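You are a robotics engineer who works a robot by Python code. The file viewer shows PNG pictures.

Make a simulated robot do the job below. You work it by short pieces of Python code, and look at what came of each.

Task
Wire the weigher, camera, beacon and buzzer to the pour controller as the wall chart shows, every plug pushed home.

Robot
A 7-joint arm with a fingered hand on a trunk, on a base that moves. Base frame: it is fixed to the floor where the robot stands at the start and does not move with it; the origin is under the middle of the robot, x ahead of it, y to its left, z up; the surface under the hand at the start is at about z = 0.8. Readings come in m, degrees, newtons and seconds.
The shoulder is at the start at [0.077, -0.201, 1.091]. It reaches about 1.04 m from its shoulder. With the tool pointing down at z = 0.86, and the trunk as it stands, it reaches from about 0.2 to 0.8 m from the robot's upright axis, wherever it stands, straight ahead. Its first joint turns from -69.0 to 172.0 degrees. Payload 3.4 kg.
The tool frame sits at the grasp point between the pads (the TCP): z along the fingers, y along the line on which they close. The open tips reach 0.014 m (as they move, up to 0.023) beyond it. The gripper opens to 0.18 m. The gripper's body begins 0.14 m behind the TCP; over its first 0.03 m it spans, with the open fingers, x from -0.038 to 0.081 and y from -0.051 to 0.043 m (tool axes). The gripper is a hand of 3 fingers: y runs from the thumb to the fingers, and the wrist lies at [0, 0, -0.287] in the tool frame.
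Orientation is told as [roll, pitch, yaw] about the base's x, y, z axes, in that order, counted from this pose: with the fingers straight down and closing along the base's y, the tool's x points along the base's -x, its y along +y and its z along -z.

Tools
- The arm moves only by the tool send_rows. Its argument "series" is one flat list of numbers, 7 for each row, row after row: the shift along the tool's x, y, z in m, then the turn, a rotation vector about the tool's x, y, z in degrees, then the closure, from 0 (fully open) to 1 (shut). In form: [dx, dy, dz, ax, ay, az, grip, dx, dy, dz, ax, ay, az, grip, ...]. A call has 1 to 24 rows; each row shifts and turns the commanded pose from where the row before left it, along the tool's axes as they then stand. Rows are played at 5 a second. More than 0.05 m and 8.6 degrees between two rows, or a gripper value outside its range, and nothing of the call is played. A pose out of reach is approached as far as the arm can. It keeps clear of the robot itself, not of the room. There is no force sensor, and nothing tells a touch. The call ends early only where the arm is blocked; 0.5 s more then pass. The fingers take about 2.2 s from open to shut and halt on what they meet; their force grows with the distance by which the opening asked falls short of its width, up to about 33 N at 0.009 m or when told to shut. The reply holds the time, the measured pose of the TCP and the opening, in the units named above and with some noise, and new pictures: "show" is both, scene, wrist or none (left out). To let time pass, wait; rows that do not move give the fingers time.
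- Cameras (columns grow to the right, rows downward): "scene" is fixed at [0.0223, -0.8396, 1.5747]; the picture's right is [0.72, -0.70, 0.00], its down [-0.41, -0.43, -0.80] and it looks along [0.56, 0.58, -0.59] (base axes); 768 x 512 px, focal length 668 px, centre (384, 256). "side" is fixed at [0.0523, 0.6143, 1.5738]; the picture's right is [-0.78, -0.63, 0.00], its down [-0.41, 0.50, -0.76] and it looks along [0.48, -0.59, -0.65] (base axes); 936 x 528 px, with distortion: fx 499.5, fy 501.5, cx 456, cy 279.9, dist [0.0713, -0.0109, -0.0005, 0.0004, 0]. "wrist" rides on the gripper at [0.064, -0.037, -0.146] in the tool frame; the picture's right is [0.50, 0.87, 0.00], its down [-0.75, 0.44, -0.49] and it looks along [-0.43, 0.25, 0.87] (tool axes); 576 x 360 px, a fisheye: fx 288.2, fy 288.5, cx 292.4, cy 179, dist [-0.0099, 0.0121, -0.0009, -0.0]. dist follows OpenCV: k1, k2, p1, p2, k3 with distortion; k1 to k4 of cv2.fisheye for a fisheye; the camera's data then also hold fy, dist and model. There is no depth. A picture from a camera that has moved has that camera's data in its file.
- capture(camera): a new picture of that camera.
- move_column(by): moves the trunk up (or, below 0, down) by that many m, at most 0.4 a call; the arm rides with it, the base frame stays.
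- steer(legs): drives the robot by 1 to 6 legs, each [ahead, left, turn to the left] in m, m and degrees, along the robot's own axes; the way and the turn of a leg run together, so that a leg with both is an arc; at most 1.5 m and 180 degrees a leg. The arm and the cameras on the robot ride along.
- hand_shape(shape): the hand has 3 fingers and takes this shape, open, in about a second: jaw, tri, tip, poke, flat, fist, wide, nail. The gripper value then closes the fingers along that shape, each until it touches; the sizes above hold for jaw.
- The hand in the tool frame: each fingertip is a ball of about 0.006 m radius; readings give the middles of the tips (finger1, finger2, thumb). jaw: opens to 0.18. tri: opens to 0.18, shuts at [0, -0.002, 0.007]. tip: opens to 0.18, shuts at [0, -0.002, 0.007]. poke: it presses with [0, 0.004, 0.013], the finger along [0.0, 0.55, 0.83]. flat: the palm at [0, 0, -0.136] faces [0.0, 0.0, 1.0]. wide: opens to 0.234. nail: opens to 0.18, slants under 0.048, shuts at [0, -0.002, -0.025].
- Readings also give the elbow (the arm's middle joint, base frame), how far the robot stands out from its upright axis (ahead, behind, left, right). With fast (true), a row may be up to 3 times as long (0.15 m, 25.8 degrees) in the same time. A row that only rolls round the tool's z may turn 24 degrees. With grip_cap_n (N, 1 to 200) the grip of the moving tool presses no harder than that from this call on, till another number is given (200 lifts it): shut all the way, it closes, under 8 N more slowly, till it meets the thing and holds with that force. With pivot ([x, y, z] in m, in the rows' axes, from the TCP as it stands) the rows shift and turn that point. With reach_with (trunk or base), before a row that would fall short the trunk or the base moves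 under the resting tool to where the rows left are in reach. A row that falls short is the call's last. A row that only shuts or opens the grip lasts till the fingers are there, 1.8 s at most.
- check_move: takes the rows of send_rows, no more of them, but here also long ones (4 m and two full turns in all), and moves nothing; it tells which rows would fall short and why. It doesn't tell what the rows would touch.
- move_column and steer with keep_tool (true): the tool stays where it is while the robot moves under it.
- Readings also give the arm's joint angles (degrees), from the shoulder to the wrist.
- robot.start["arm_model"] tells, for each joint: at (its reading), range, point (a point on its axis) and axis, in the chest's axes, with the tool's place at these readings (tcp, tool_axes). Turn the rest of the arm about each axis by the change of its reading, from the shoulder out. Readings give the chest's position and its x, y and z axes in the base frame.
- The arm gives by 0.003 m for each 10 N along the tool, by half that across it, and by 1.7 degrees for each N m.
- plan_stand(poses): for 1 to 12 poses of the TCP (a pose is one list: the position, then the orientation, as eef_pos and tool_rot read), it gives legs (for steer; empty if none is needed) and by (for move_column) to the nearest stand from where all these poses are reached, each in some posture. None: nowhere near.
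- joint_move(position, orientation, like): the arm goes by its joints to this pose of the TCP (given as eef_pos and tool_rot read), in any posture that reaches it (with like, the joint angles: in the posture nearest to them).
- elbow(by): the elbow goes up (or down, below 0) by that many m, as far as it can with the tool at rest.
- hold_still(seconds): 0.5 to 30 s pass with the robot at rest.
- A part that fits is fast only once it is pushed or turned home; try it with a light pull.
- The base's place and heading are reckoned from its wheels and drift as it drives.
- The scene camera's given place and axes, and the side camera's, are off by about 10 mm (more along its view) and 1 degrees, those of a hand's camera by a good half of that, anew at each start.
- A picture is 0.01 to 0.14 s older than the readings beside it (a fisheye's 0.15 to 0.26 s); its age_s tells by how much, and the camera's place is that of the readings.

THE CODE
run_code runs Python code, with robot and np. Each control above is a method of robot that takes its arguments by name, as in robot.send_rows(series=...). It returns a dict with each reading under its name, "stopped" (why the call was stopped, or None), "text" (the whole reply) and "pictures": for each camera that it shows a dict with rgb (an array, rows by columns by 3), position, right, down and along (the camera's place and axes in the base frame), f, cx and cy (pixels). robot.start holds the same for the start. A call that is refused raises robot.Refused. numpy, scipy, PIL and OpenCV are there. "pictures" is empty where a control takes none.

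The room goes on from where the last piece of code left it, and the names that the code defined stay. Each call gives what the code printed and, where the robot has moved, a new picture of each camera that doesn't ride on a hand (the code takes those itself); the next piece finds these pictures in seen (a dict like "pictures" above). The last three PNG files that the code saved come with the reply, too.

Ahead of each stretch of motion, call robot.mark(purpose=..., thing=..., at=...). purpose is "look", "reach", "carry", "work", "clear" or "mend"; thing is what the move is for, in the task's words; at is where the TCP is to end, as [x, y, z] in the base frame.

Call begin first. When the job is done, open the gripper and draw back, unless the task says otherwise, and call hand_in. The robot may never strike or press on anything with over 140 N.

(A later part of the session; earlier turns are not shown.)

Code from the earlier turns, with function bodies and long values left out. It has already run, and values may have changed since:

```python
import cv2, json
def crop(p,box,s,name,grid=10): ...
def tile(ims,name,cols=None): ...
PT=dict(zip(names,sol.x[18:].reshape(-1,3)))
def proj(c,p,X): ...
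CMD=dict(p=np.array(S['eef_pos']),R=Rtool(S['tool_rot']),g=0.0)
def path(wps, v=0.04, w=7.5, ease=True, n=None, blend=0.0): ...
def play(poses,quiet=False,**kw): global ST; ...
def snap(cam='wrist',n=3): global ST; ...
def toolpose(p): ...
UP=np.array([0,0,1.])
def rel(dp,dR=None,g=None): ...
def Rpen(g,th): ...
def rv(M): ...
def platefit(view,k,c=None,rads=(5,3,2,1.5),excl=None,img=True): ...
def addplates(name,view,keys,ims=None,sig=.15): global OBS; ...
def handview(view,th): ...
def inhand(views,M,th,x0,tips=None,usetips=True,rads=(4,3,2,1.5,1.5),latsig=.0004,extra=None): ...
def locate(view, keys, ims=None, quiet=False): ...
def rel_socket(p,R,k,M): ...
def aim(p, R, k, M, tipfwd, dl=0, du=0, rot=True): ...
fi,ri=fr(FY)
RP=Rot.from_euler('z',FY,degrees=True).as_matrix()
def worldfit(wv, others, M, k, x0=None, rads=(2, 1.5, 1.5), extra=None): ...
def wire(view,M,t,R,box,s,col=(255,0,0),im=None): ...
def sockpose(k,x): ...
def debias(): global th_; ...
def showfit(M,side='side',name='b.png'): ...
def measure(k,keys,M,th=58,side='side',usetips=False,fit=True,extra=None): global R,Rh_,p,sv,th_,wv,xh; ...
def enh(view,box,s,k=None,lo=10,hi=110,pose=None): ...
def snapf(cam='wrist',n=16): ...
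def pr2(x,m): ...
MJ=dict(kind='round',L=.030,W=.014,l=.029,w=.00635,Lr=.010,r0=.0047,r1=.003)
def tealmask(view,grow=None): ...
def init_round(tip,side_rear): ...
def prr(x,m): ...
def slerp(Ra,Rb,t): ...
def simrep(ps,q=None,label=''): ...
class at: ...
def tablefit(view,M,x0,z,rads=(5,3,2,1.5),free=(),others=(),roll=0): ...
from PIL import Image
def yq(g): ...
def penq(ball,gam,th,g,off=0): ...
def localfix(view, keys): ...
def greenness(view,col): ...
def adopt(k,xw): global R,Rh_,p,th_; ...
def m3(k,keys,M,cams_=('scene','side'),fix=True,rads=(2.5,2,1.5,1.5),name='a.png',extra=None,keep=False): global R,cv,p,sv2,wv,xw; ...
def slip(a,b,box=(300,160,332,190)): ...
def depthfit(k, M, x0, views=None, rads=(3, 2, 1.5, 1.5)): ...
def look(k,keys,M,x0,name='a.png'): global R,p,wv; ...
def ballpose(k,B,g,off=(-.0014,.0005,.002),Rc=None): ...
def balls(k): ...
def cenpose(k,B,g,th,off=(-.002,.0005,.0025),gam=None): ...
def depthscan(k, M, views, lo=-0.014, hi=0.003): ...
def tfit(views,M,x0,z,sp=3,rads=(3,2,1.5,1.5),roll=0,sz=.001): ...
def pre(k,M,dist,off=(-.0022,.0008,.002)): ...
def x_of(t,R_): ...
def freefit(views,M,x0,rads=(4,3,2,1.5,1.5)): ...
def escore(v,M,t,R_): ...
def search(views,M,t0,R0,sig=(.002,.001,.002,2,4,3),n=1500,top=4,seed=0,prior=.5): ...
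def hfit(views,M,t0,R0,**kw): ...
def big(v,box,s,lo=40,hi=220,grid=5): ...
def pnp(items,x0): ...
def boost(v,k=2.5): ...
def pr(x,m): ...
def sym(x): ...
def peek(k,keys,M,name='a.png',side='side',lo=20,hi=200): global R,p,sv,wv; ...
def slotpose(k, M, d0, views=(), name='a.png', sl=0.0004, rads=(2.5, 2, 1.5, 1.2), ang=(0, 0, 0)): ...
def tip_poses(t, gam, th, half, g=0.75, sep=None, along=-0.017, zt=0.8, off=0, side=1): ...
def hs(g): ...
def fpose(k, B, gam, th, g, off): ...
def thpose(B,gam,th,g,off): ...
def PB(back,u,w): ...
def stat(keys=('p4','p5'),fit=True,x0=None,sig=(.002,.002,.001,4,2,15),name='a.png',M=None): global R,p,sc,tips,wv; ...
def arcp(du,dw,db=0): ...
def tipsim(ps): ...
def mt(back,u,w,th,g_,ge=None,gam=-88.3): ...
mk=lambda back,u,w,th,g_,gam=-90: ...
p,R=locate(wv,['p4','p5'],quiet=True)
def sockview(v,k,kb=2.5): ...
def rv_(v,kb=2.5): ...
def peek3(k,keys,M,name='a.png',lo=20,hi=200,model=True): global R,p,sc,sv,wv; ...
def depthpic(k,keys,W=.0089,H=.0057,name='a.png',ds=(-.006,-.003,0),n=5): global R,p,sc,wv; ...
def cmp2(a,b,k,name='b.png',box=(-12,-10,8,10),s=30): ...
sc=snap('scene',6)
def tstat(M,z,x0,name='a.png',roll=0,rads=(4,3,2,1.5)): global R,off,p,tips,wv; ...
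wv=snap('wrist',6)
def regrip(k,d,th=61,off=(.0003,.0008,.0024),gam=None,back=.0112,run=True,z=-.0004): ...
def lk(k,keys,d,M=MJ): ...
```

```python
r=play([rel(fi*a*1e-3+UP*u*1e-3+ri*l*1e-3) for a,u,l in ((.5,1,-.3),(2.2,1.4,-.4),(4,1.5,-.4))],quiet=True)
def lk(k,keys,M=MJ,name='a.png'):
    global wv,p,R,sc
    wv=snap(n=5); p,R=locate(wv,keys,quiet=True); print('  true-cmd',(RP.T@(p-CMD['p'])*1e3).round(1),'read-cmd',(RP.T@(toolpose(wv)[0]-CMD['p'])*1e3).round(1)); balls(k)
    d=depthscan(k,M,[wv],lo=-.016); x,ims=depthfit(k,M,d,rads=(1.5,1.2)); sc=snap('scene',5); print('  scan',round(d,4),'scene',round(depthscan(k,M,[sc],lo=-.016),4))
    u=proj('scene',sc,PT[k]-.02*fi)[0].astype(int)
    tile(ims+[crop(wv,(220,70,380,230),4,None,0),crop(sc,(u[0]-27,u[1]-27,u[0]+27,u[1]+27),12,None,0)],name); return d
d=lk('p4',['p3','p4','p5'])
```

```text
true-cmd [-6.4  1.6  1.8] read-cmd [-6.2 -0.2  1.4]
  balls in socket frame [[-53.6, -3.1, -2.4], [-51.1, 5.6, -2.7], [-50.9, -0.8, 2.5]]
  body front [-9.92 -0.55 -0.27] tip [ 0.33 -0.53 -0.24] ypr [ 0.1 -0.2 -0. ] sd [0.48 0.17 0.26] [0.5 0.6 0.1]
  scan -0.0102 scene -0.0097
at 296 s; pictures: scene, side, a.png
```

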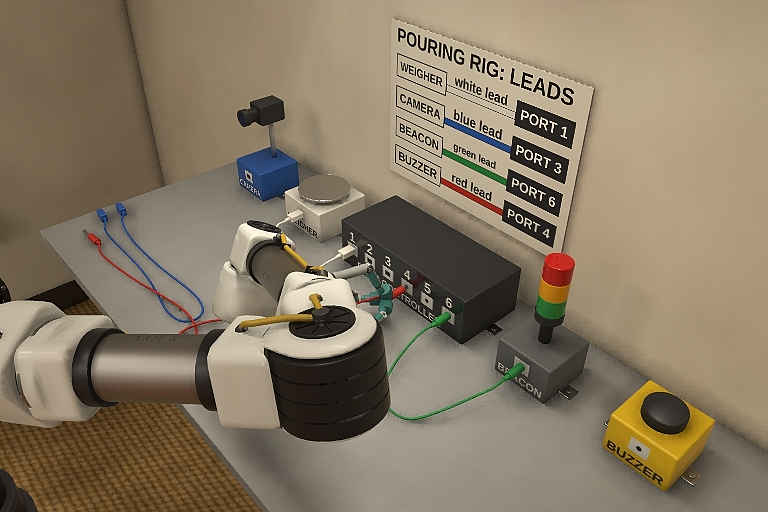

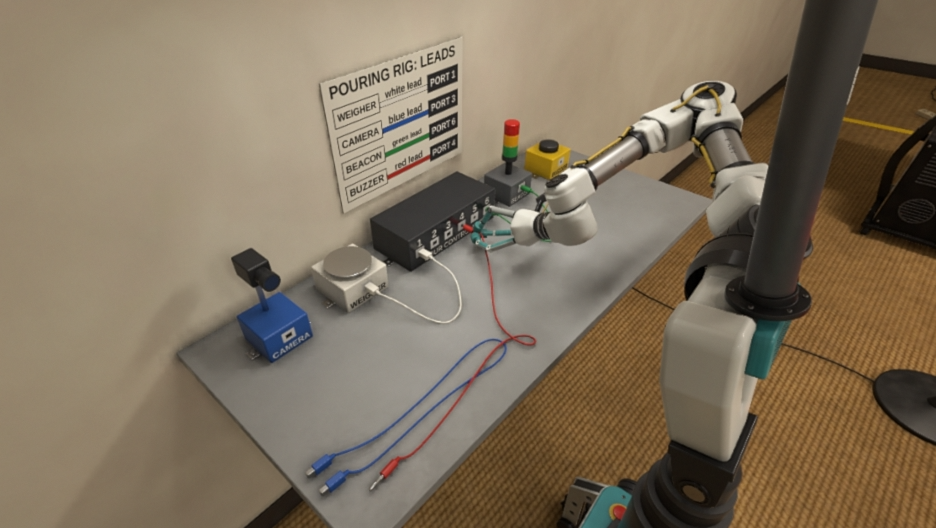

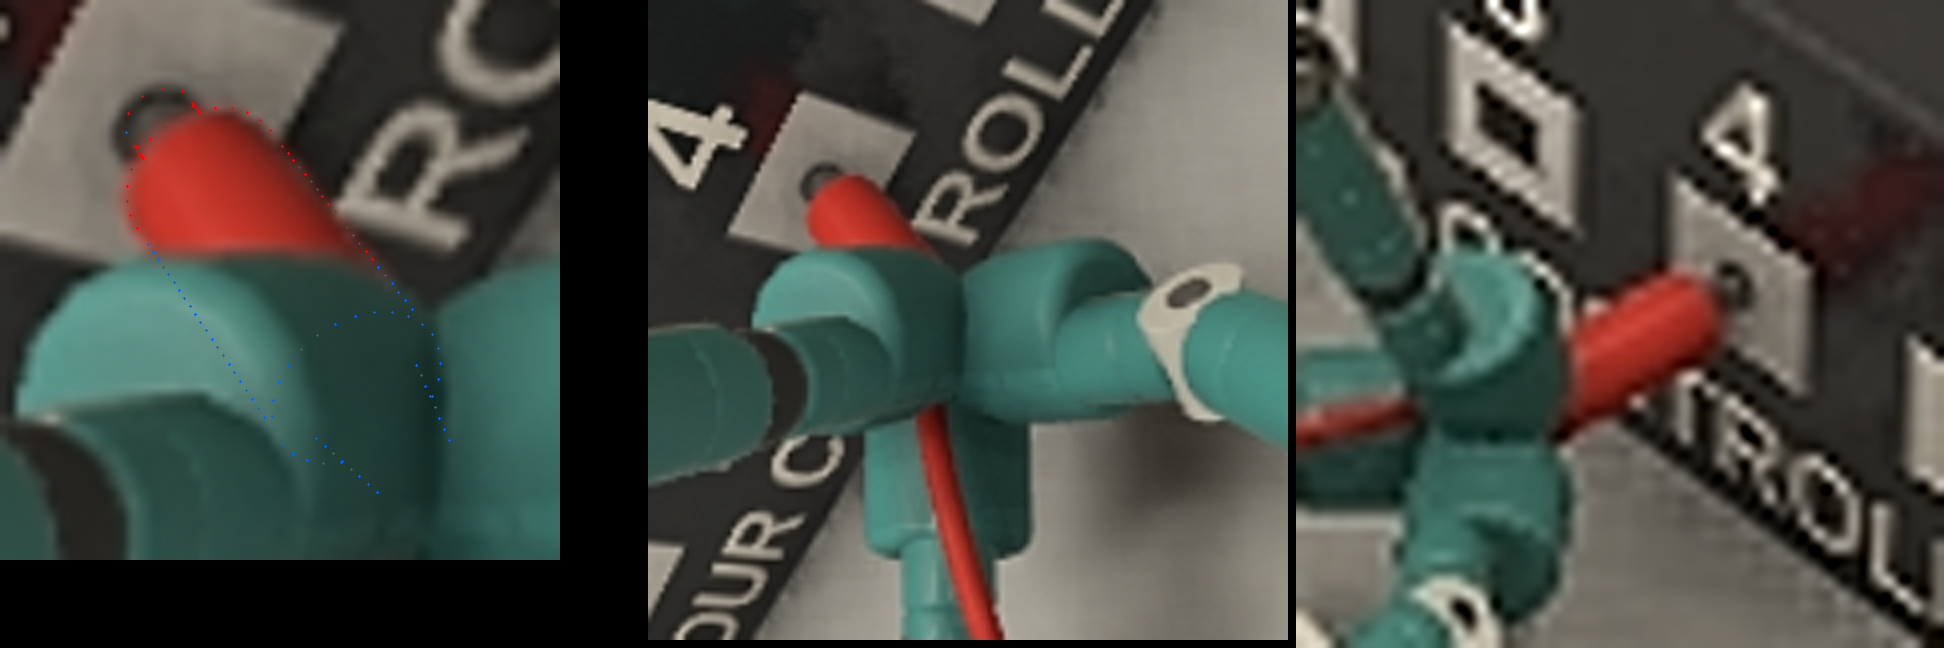

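```python
r=play([rel(fi*a*1e-3+UP*u*1e-3+ri*l*1e-3) for a,u,l in ((2,.6,0),(5,1,0),(8,1.1,0),(11,1.1,0))],quiet=True)
d=lk('p4',['p3','p4','p5'])
```

```text
true-cmd [-7.9  1.3  2.3] read-cmd [-8.2  1.9  2.4]
  balls in socket frame [[-44.5, -1.8, -1.2], [-42.2, 5.9, -0.9], [-41.4, -1.0, 4.1]]
  body front [0. 0. 0.] tip [0.5 0.  0. ] ypr [ 0. -0.  0.] sd [0.48 0.18 0.27] [0.6 0.7 0.1]
  scan 0.0 scene -0.0002
at 297 s; pictures: scene, side, a.png
```

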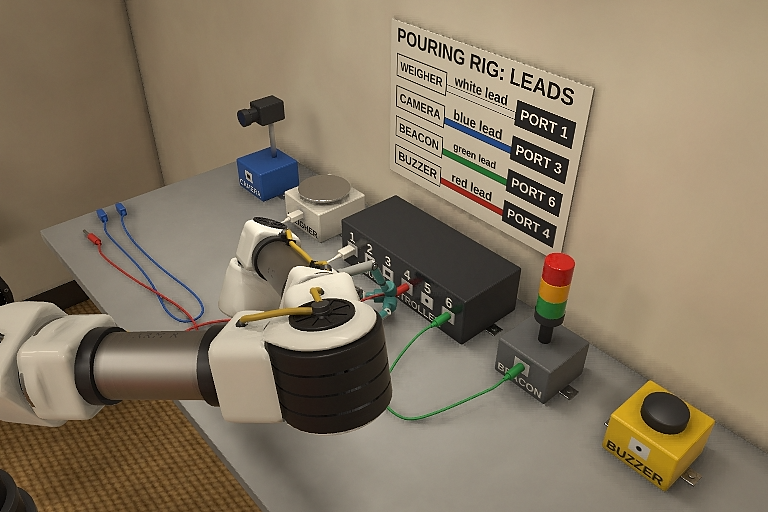

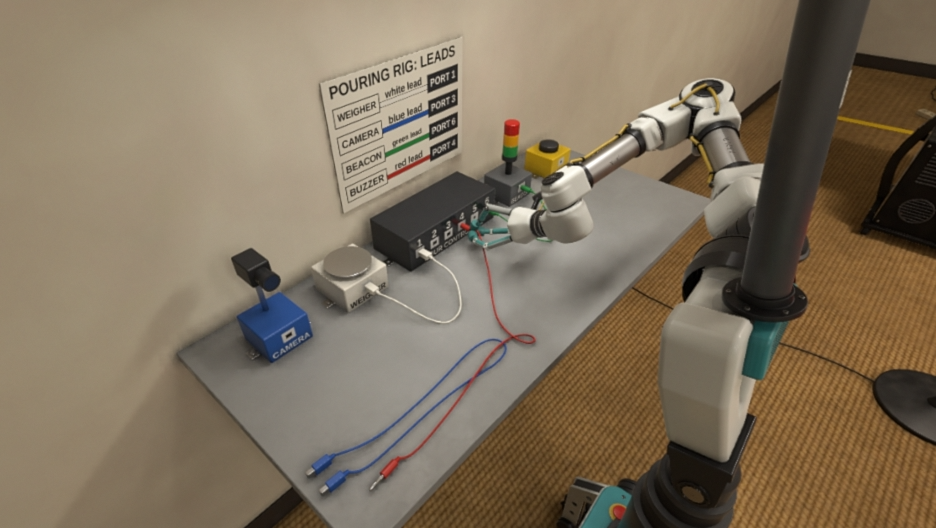

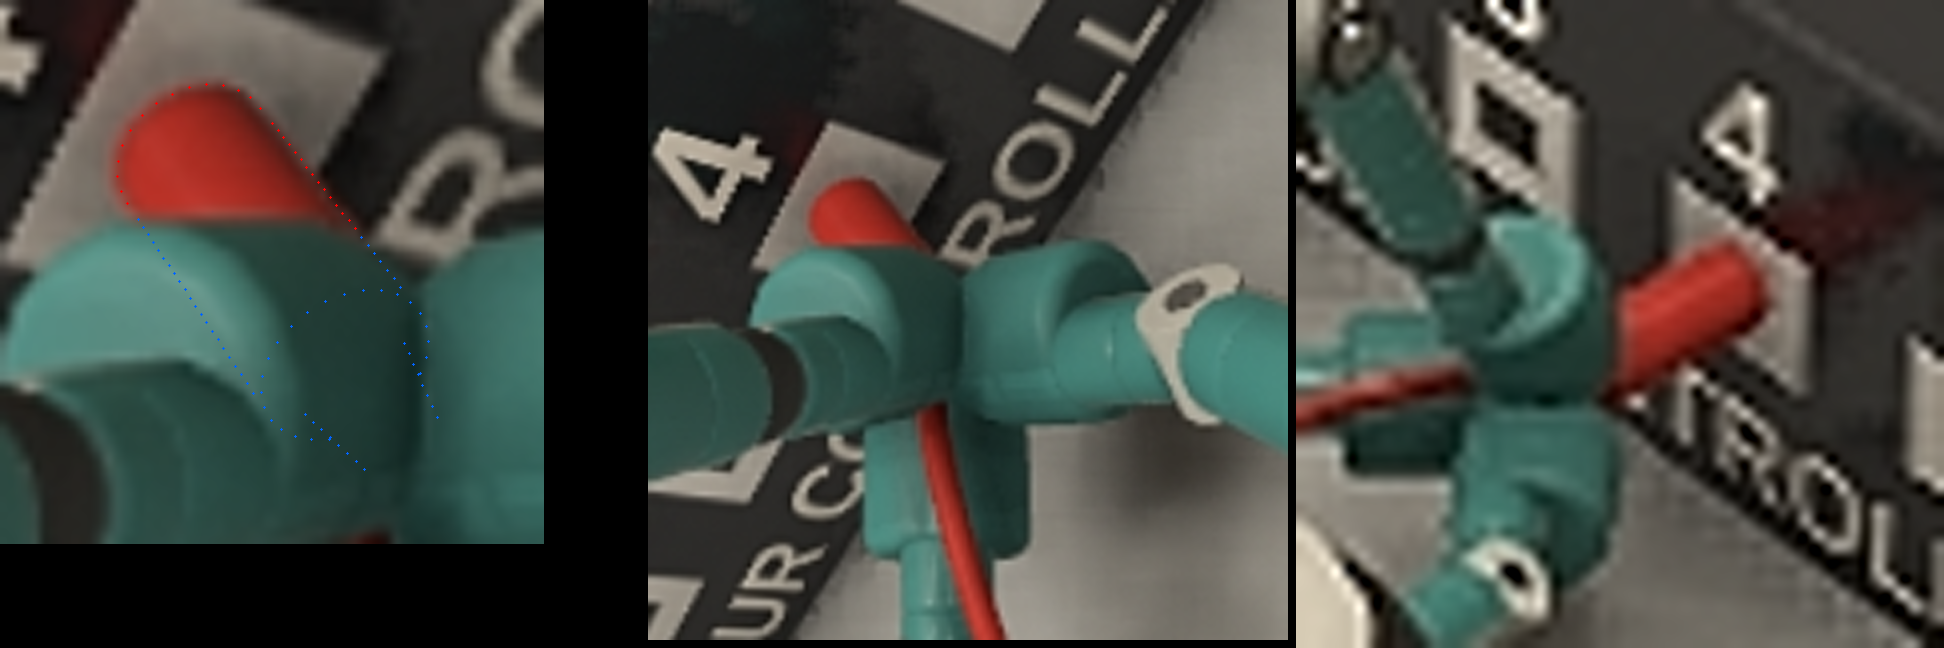

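```python
sc1=sc
r=play([rel(fi*.0012),rel(fi*.002),rel(fi*.002)],quiet=True); d=lk('p4',['p3','p4','p5'],name='c.png')
r=play([rel(-fi*a*1e-3-UP*u*1e-3-ri*l*1e-3) for a,u,l in ((3.5,.3,.1),(8,.7,.3),(12,1,.4),(14.5,1,.4),(16,1,.4))],grip_cap_n=10)
d=lk('p4',['p3','p4','p5']); cmp2(sc1,sc,'p4')
```

```text
true-cmd [-9.6  1.2  2.4] read-cmd [-11.5   1.2   1.6]
  balls in socket frame [[-44.2, -1.9, -1.2], [-42.3, 6.0, -1.8], [-41.1, -1.2, 4.2]]
  body front [0. 0. 0.] tip [0.5 0.  0. ] ypr [ 0. -0.  0.] sd [0.47 0.18 0.27] [0.6 0.7 0.1]
  scan 0.0 scene -0.0002
t 299.4 pos [0.6504, -0.2321, 0.8519] rot [-61.0, 0.0, 86.4] w 0.0 stop None
  tips [[0.0066, 0.0039, 0.0083], [-0.0089, 0.0064, 0.0075], [0.0, -0.0025, 0.0081]] q [123.9, 59.4, -121.5, 134.0, -154.9, 69.5, 97.7]
  err mm [-0.3508  0.5379  3.5687] deg [ 0.    0.   -0.21]
  true-cmd [-0.4  0.2  3.5] read-cmd [-2.1  0.1  3.6]
  balls in socket frame [[-46.6, -8.0, -2.8], [-48.6, 7.5, -4.6], [-43.7, -1.4, 2.9]]
  body front [ 0. -0.  0.] tip [ 0.5 -0.   0. ] ypr [ 0. -0.  0.] sd [0.51 0.17 0.27] [0.6 0.7 0.1]
  scan 0.0 scene 0.0
at 299 s; pictures: scene, side, c.png, a.png, b.png
```

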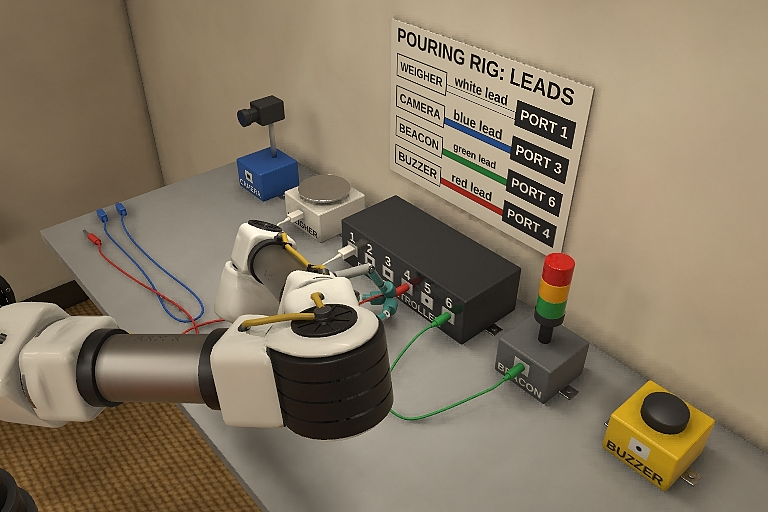

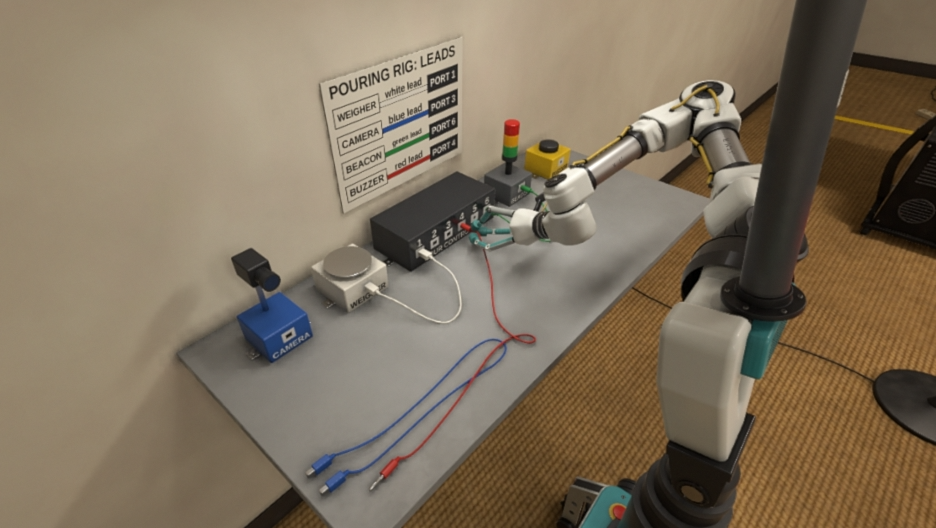

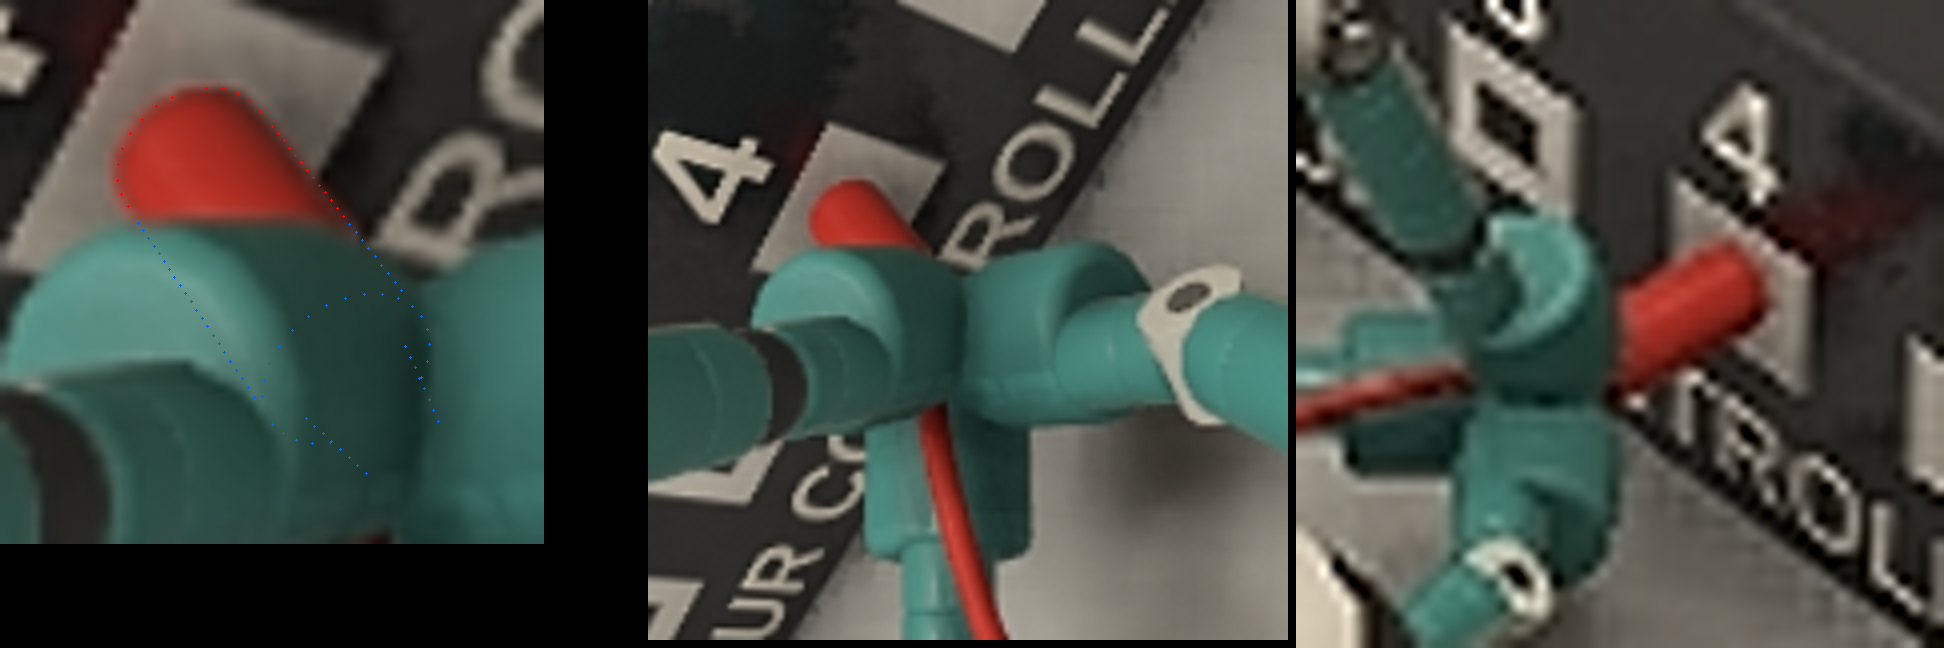

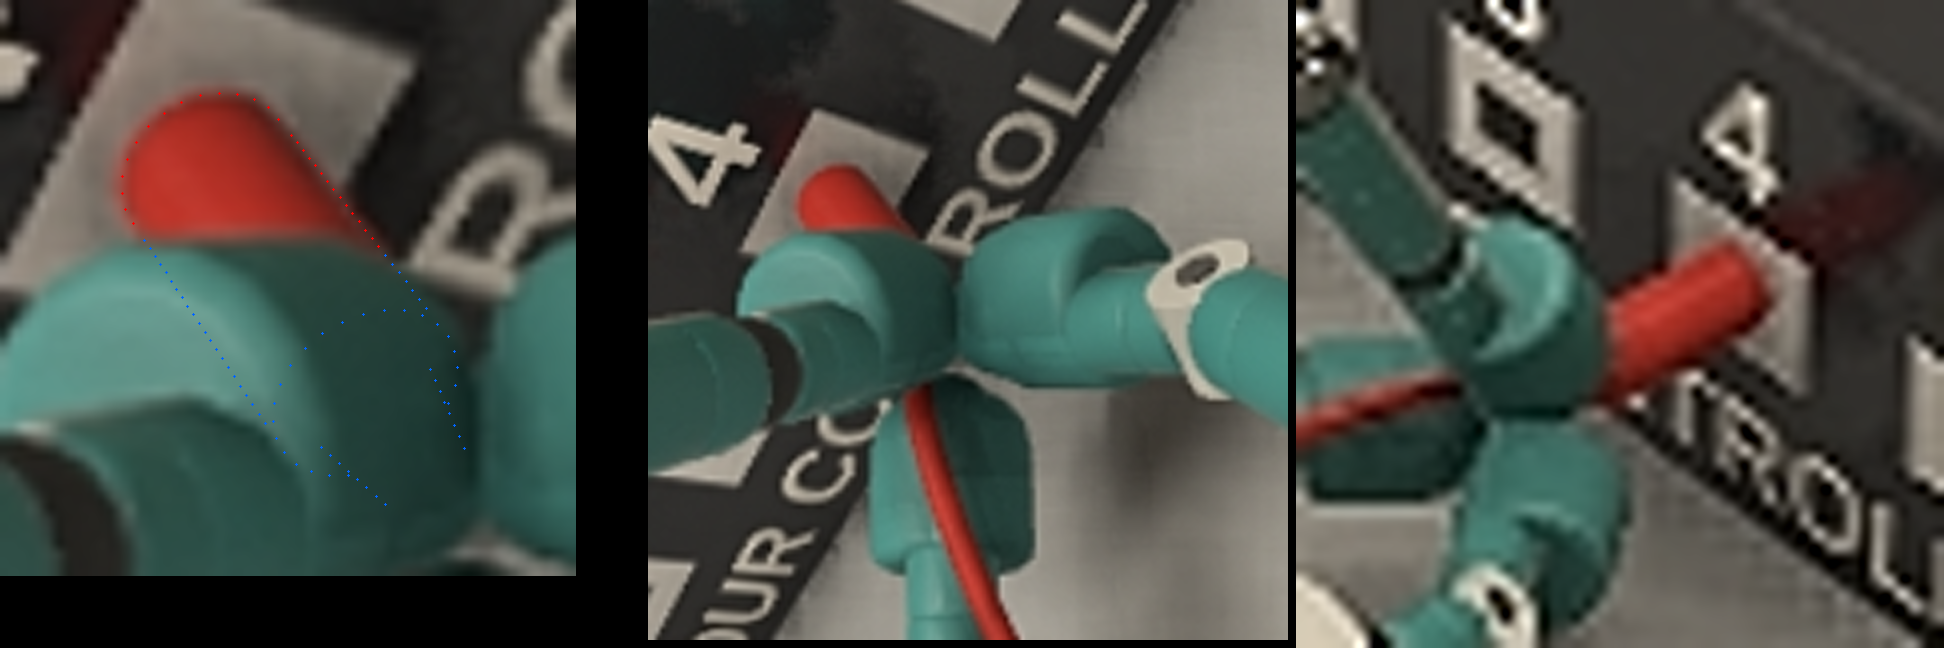

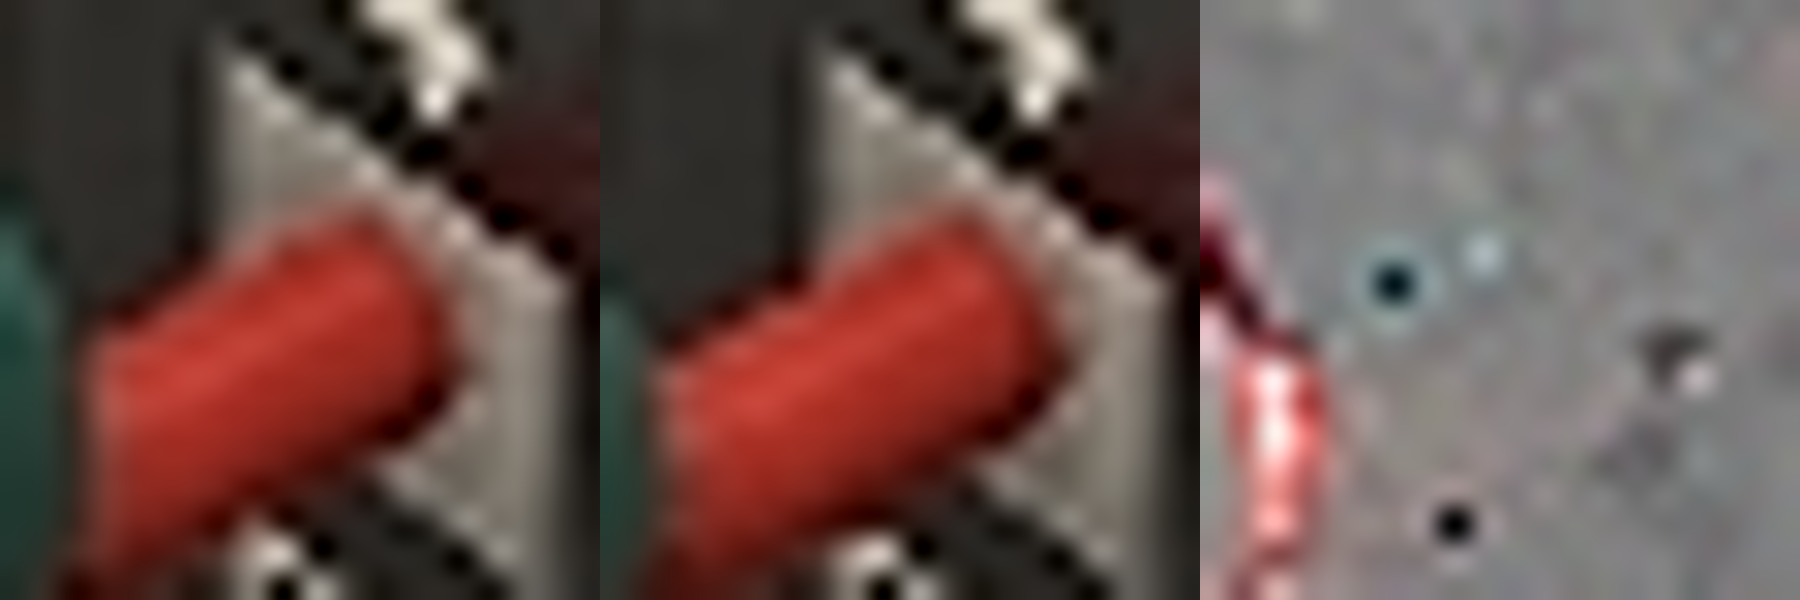

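```python
r=play([rel(fi*.002+UP*.001,g=.95),rel(fi*.0065+UP*.001,g=.95),rel(fi*.007+UP*.001,g=.995),rel(fi*.007+UP*.001,g=.995)],grip_cap_n=14,quiet=True)
d=lk('p4',['p3','p4','p5'],name='c.png')
r=play([rel(-fi*.002),rel(-fi*.0045)],quiet=True)
d=lk('p4',['p3','p4','p5'])
```

```text
true-cmd [-3.6  0.9  3.1] read-cmd [-4.3 -0.1  4.7]
  balls in socket frame [[-42.5, -3.1, -0.4], [-44.5, 5.3, -3.8], [-39.9, -0.7, 3.4]]
  body front [-0.03 -0.16 -0.07] tip [ 0.47 -0.15 -0.07] ypr [ 0.5 -0.2 -0. ] sd [0.48 0.17 0.27] [0.6 0.7 0.1]
  scan 0.0005 scene -0.0002
  true-cmd [-0.7  1.   3.8] read-cmd [-2.   0.1  2.6]
  balls in socket frame [[-43.7, -2.5, 0.0], [-46.0, 5.3, -3.1], [-41.5, -0.7, 4.2]]
  body front [ 0. -0. -0.] tip [ 0.5 -0.  -0. ] ypr [ 0. -0. -0.] sd [0.49 0.19 0.27] [0.7 0.7 0.1]
  scan 0.0 scene -0.0002
at 302 s; pictures: scene, side, c.png, a.png
```

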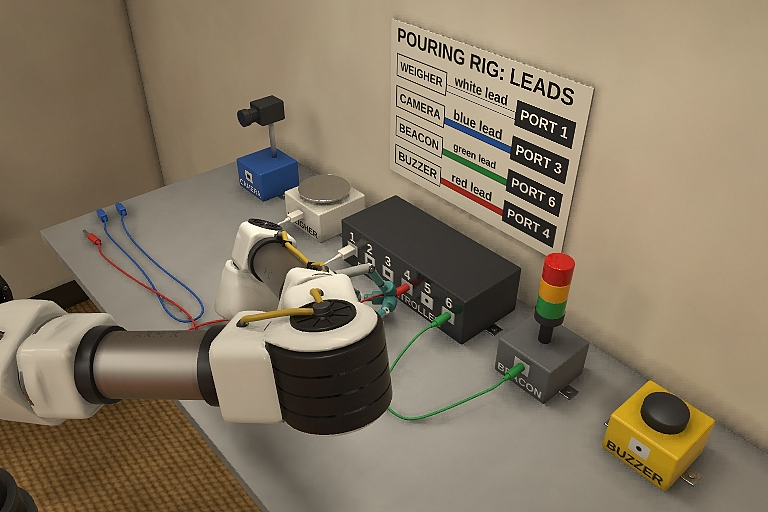

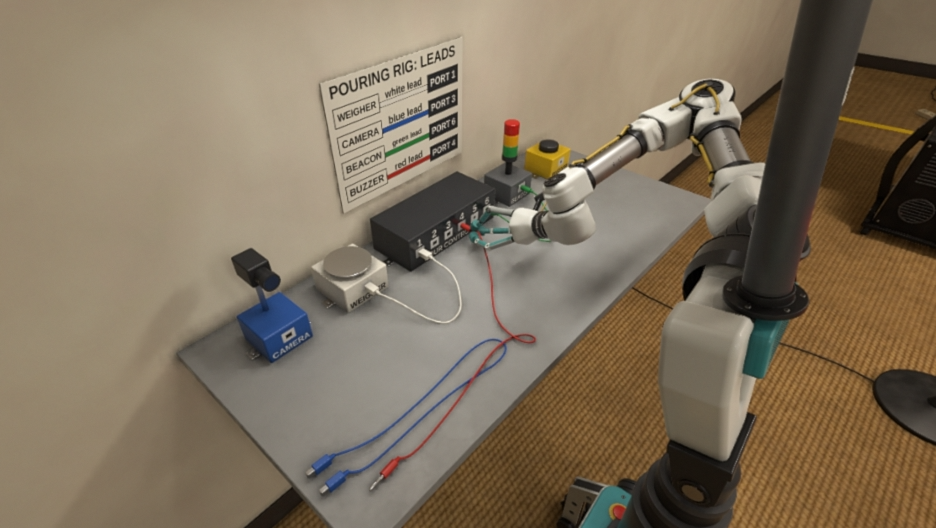

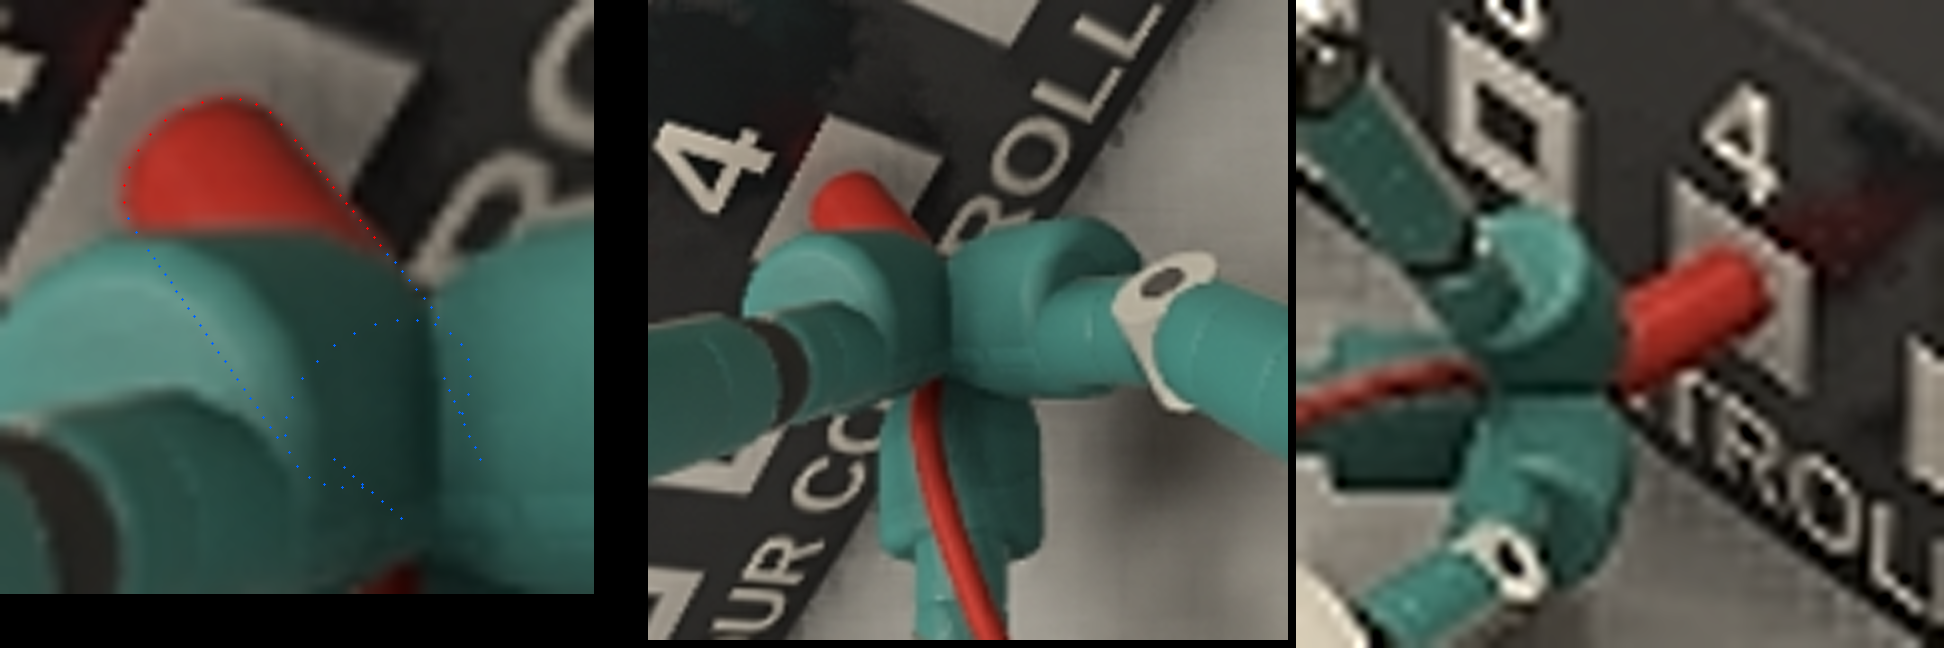

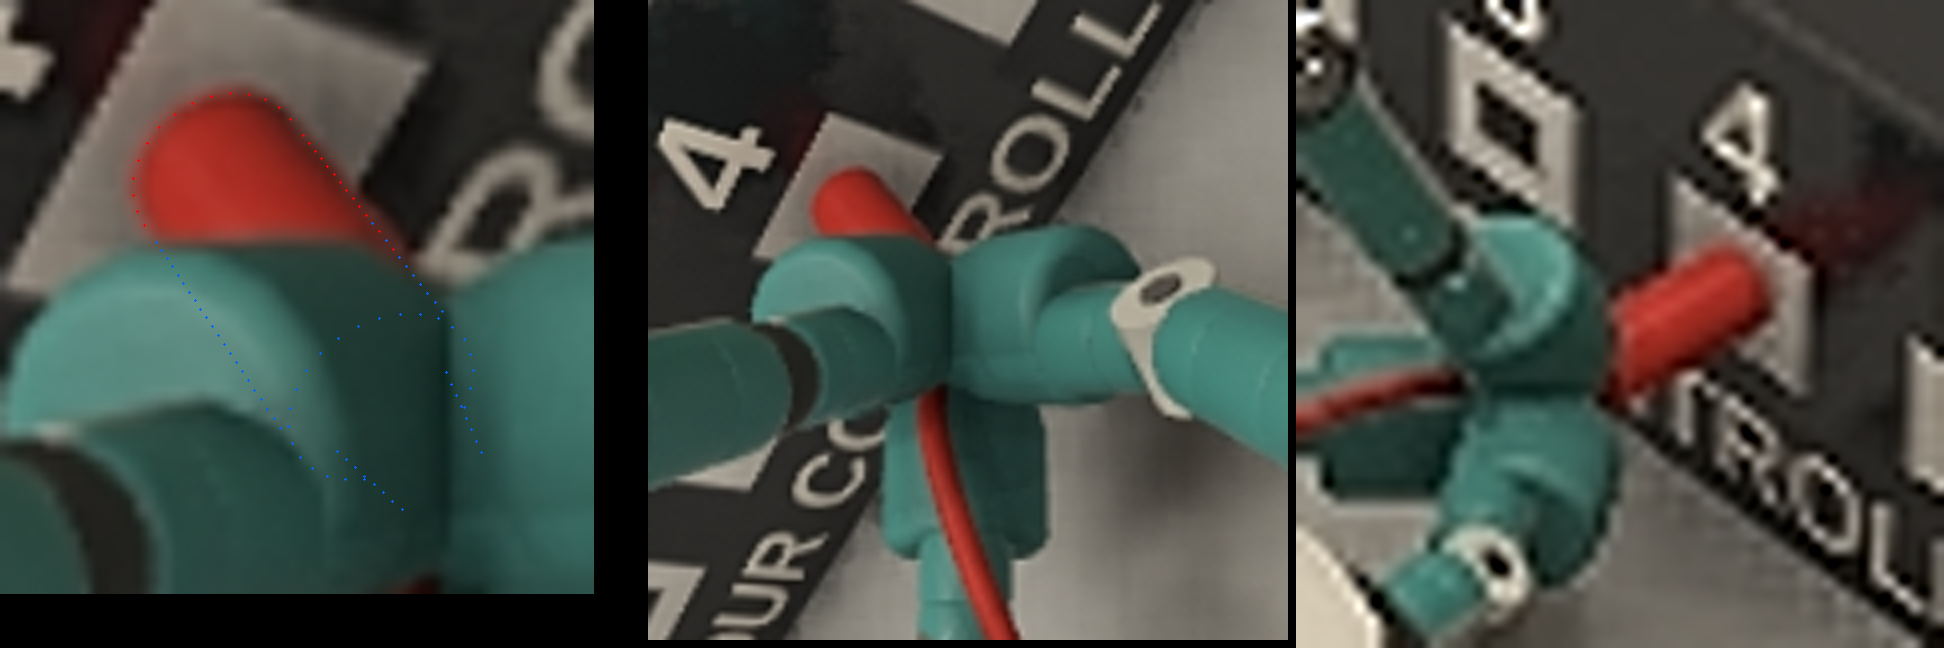

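```python
r=play([rel(-fi*.0013),rel(-fi*.0028)],quiet=True)
d=lk('p4',['p3','p4','p5'])
if d>-.0006:
    C=(CMD['p'].copy(),CMD['R'])
    robot.mark(purpose='clear',thing='red lead plug',at=(C[0]-fi*.02+UP*.035).round(3).tolist())
    ps=[(C[0]+fi*.001,C[1],.92),(C[0]+fi*.001-ri*.002+UP*.001,C[1],.84),(C[0]-ri*.005+UP*.006,Rpen(-3.4,60),.81),(C[0]-ri*.008+UP*.018-fi*.004,Rpen(-2,58),.81),(C[0]-ri*.012+UP*.036-fi*.012,Rpen(0,55),.82)]
    simrep(ps); r=play(ps)
    wv=snap('wrist',3); Image.fromarray(cv2.resize(wv['rgb'],None,fx=3,fy=3,interpolation=cv2.INTER_CUBIC)).save('b.png')
```

```text
true-cmd [1.1 1.  3.3] read-cmd [ 0.7 -0.6  3.2]
  balls in socket frame [[-45.1, -2.3, -0.7], [-46.1, 4.3, -3.8], [-42.6, -0.6, 3.7]]
  body front [ 0. -0. -0.] tip [ 0.5 -0.  -0. ] ypr [ 0. -0.  0.] sd [0.5  0.18 0.27] [0.7 0.7 0.1]
  scan 0.0 scene -0.0002
 5 rows end [ 132.   61. -122.  132. -139.   63.   86.] elb [ 0.27 -0.53  1.18] low 1.15 marg [38. 82. 25. 11.  8. 47. 74.] err 0.0 dq 9.0
t 304.6 pos [0.6383, -0.2184, 0.8882] rot [-55.2, 0.2, 89.9] w 0.031 stop None
  tips [[0.0198, 0.0106, 0.0083], [-0.0203, 0.0113, 0.0065], [-0.0003, -0.022, 0.0061]] q [132.3, 60.6, -121.0, 132.1, -138.4, 64.2, 86.6]
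  err mm [-0.971   1.4511  2.8687] deg [-0.2 -0.2 -0.1]
at 305 s; pictures: scene, side, a.png, b.png
```

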